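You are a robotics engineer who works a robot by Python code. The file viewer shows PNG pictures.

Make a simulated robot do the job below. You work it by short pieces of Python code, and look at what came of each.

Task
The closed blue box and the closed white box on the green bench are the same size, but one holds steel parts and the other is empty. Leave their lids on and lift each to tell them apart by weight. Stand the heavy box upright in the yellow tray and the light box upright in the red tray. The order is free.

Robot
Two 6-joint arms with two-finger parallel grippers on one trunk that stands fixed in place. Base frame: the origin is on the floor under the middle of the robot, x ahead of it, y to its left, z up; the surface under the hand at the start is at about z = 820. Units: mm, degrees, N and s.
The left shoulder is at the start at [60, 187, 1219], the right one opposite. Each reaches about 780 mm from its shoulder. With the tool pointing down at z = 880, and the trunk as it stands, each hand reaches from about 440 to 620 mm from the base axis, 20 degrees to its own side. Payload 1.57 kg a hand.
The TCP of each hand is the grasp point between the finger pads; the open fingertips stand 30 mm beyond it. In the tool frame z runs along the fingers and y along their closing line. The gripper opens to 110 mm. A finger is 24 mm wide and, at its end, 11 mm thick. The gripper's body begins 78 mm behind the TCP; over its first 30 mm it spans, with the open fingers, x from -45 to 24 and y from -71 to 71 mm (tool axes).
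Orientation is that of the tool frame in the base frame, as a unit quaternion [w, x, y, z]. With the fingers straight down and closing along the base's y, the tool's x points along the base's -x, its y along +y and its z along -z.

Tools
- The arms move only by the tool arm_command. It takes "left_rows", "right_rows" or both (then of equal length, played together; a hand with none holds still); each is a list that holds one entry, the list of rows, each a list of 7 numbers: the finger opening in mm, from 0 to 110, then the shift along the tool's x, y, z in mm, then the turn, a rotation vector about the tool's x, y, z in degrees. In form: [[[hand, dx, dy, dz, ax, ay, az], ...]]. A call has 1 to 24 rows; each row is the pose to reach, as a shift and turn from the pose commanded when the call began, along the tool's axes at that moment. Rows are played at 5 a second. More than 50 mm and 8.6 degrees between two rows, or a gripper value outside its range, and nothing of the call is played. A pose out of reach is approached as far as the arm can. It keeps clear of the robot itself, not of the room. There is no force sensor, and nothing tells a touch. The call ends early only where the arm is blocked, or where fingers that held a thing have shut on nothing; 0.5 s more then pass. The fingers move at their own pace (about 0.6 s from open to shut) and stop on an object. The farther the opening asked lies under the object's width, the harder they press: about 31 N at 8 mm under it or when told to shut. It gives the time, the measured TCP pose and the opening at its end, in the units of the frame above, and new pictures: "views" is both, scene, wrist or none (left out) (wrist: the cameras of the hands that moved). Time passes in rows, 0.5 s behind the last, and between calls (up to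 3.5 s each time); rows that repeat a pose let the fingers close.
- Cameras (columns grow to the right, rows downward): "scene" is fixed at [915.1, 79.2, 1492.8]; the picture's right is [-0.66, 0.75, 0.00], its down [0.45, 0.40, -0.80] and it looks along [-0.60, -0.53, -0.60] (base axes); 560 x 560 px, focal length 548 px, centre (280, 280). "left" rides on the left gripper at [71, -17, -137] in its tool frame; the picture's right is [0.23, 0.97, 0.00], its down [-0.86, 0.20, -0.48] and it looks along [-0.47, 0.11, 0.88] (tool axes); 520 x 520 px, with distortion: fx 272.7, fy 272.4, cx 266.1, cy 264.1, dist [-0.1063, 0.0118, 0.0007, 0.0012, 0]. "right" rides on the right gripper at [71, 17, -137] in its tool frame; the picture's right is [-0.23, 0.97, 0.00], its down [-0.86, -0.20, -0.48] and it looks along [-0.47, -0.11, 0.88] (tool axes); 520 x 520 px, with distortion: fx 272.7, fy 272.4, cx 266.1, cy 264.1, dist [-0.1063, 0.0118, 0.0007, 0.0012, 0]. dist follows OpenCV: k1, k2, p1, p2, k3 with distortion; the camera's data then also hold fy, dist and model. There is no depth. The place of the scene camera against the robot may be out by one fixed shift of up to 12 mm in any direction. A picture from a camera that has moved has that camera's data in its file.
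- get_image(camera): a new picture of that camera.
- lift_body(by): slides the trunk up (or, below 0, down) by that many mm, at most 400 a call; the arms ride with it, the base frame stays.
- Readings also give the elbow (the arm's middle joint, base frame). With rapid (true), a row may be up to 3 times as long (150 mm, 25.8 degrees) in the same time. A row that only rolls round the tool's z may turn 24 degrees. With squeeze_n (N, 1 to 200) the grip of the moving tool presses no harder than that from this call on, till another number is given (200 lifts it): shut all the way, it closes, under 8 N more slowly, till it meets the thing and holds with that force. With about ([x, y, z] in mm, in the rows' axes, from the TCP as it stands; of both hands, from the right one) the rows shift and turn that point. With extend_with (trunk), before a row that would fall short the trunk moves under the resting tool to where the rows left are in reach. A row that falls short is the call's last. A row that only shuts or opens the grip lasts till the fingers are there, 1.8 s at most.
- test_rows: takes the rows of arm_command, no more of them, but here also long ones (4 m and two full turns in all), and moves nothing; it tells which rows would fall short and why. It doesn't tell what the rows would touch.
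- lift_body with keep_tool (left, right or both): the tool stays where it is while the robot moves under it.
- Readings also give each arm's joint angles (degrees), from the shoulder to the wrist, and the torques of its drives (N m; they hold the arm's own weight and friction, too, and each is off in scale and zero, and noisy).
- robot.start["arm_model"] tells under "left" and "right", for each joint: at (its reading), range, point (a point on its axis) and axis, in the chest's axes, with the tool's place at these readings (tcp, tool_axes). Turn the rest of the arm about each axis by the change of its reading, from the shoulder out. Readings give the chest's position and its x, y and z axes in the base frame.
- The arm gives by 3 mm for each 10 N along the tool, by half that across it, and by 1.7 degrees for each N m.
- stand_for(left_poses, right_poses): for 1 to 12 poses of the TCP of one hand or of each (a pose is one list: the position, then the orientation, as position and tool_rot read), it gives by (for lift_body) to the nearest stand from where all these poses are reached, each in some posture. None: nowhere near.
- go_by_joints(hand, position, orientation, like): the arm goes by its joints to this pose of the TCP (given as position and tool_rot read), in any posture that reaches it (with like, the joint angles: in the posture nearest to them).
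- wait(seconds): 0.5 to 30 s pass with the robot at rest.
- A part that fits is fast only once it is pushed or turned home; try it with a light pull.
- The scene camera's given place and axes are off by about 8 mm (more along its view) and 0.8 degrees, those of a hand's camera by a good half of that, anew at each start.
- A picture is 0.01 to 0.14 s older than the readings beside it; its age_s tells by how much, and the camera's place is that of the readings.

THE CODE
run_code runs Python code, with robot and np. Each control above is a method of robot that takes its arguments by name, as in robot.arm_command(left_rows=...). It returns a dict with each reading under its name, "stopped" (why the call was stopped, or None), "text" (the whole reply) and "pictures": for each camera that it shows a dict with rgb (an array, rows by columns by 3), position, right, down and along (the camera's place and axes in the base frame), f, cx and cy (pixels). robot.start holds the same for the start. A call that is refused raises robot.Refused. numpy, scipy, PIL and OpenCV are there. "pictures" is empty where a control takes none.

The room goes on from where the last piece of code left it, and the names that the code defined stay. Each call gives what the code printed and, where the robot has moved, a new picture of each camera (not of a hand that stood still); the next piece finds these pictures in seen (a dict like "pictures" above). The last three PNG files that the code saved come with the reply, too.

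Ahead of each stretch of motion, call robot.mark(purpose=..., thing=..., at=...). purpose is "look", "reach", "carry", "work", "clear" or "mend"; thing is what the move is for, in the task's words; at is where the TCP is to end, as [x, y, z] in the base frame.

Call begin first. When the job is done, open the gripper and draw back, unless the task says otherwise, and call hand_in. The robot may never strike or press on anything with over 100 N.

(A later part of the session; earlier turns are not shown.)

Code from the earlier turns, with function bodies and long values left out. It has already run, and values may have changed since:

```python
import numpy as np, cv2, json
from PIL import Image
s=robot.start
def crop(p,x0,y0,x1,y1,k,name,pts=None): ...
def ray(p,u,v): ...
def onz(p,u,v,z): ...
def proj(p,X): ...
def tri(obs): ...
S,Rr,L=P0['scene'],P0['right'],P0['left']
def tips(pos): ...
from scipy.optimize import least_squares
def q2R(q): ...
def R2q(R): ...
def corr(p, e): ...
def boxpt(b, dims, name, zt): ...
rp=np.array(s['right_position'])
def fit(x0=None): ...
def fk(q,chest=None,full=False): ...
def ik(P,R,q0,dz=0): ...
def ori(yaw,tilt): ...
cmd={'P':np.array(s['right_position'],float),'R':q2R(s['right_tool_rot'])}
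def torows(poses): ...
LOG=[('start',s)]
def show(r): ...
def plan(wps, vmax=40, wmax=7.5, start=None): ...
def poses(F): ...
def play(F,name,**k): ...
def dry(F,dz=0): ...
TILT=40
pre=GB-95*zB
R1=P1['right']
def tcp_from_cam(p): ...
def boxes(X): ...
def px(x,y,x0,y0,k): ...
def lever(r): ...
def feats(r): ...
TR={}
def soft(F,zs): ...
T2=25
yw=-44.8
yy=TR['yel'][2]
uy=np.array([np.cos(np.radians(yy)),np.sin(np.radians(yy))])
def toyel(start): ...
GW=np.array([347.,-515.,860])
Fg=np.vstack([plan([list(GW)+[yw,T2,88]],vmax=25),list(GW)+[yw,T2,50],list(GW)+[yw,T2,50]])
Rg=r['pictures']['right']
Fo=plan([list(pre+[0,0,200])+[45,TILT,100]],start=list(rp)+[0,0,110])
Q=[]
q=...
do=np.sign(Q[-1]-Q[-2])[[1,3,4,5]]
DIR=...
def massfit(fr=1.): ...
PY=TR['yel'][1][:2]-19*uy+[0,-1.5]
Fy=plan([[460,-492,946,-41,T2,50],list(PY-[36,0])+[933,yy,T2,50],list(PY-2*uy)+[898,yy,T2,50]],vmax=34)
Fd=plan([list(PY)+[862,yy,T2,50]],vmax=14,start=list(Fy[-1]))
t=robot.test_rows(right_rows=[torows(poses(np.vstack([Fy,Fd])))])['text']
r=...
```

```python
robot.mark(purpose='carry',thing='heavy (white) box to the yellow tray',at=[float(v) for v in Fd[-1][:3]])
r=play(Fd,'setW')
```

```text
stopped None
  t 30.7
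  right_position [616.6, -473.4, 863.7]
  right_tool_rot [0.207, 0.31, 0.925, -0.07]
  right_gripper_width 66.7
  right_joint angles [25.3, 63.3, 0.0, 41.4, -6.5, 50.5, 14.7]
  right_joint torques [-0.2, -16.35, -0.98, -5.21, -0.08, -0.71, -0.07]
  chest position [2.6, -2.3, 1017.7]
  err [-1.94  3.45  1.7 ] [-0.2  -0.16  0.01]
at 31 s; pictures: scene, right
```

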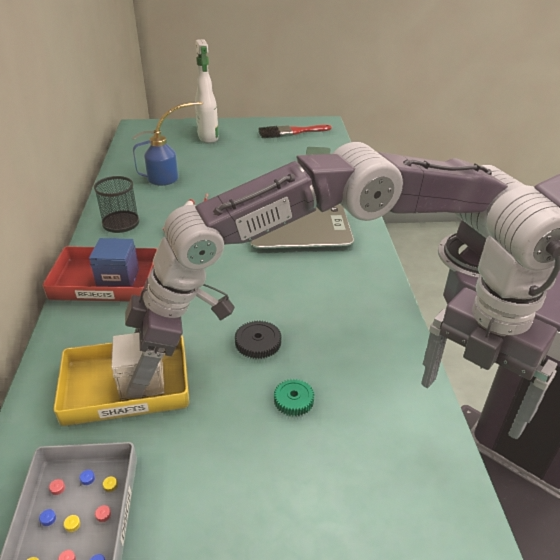

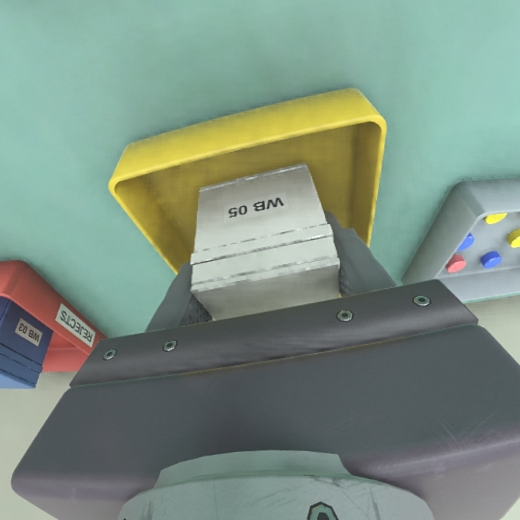

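```python
c1=list(PY)+[860.5,yy,T2,50];c0=c1[:5]+[80]
Fr=np.vstack([c1,c0,c0,plan([list(PY-14*uy)+[912,yy,T2,80],list(PY-45*uy)+[958,yy,T2,84],list(PY-90*uy)+[1000,yy,T2,100]],vmax=34,start=c0)])
t=robot.test_rows(right_rows=[torows(poses(Fr))])['text'];print(t)
if 'every row' in t:
    robot.mark(purpose='clear',thing='heavy (white) box',at=[float(v) for v in Fr[-1][:3]])
    r=play(Fr,'clearW');DIR['clearW']=[-1,1,-1,1];massfit(1);massfit(.01)
    p=robot.get_image(camera='scene')['pictures']['scene'];crop(p,30,220,210,435,5,'a.png')
```

```text
every row is in reach
stopped None
  t 33.8
  right_position [545.6, -420.3, 1000.9]
  right_tool_rot [0.205, 0.308, 0.926, -0.071]
  right_gripper_width 100.6
  right_joint angles [22.9, 32.9, 0.0, 68.5, -7.5, 54.5, 17.0]
  right_joint torques [-0.05, -11.55, -0.51, -5.25, -0.1, -0.43, -0.06]
  chest position [1.3, -1.3, 1018.7]
  err [-1.15  2.28  0.9 ] [-0.28  0.13  0.22]
blue 0.134+-0.020 white 0.258+-0.019 diff 0.124+-0.025 chi2 98.2/55
   [ 4.11  1.8   0.57  4.82 -0.03  0.14 -0.37  0.09  0.03  0.01 -0.05  0.05  0.02 -0.03  0.01 -0.06  0.   -0.01]
blue 0.129+-0.018 white 0.245+-0.014 diff 0.116+-0.021 chi2 101.3/55
   [ 4.04  1.85  0.58  4.45 -0.04  0.16 -0.4   0.21  0.03 -0.   -0.05  0.06  0.01 -0.03  0.   -0.   -0.   -0.  ]
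at 34 s; pictures: scene, right, a.png
```

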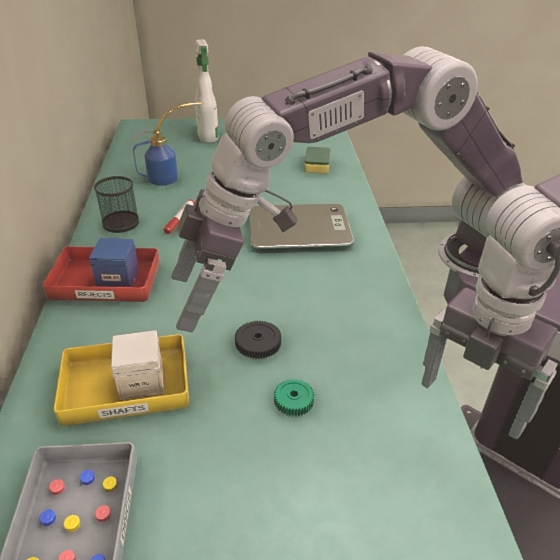

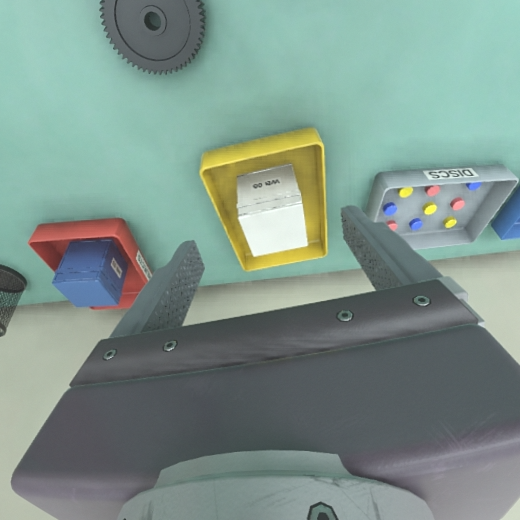

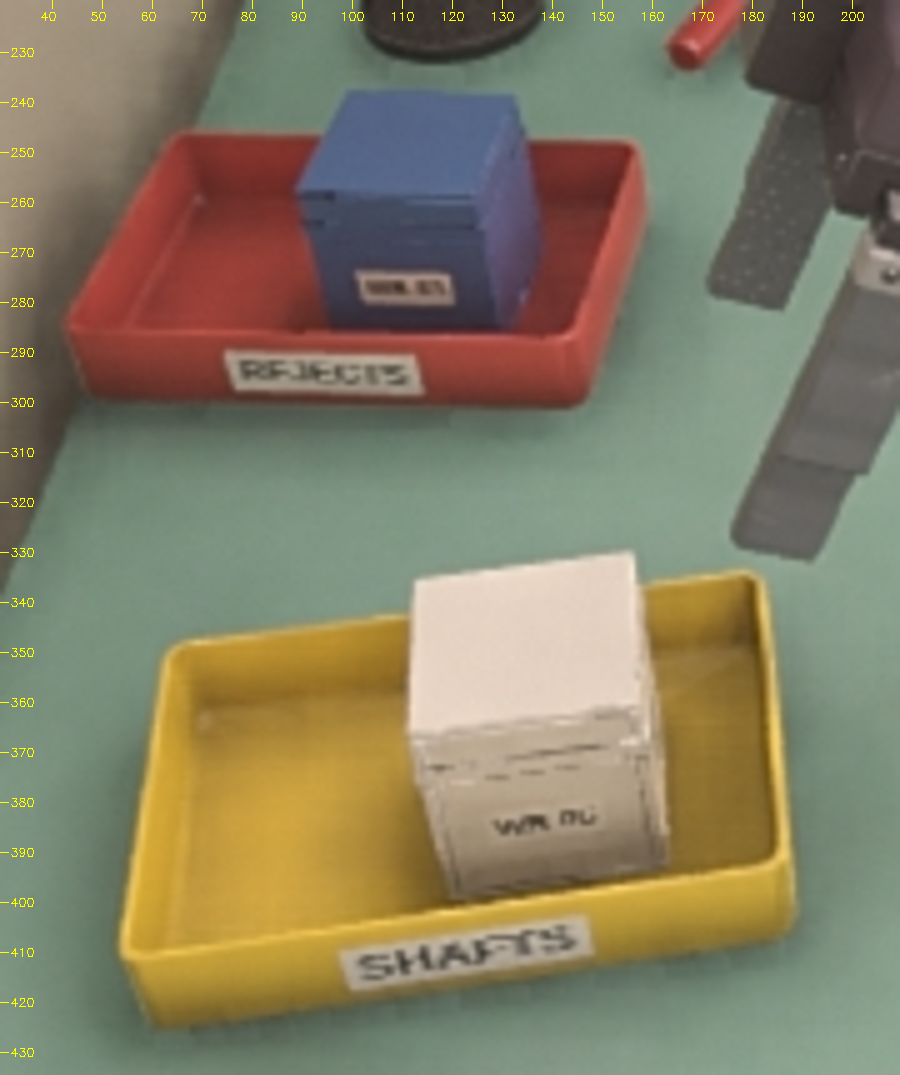

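```python
crop(R1,110,215,290,305,7,'a.png')
Image.fromarray(np.hstack([S['rgb'],p['rgb']])).save('b.png')
```

```text
at 34 s; pictures: a.png, b.png
```

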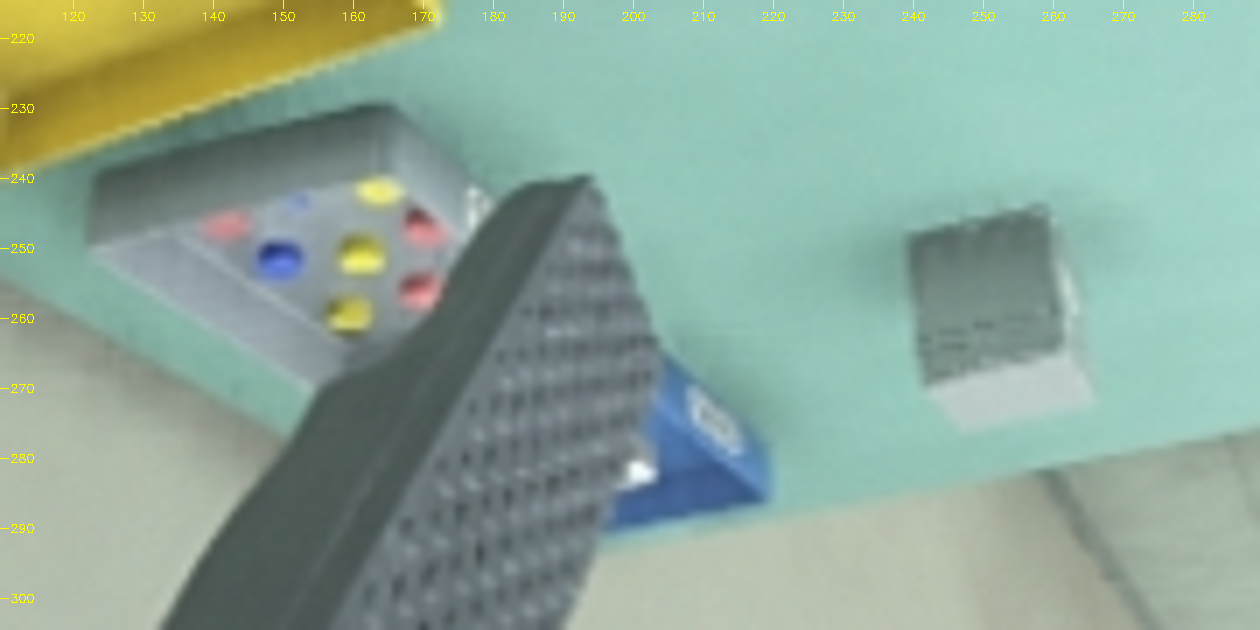

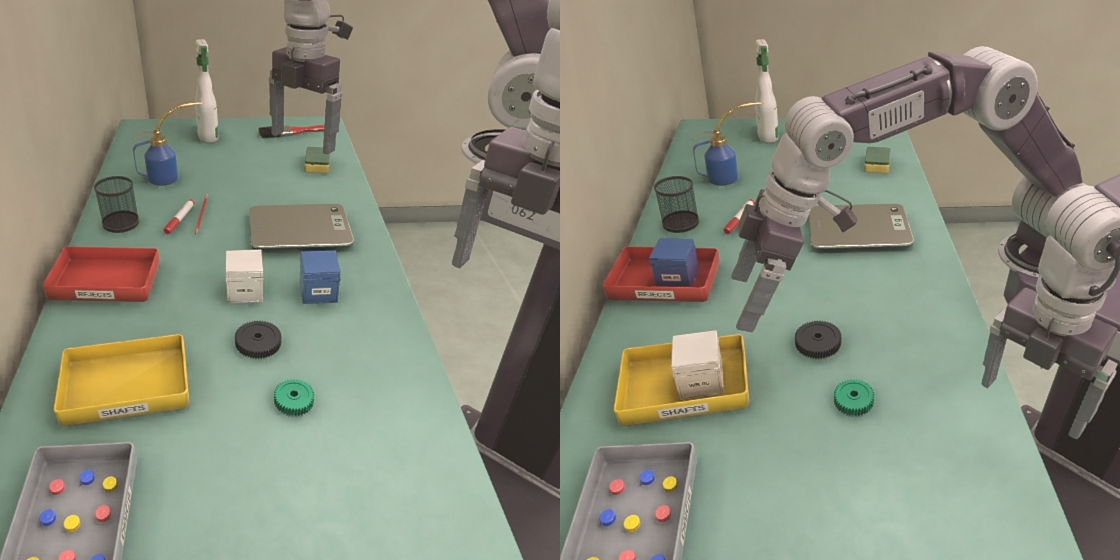

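Request:
hand_in()

```text
Handed in.
```

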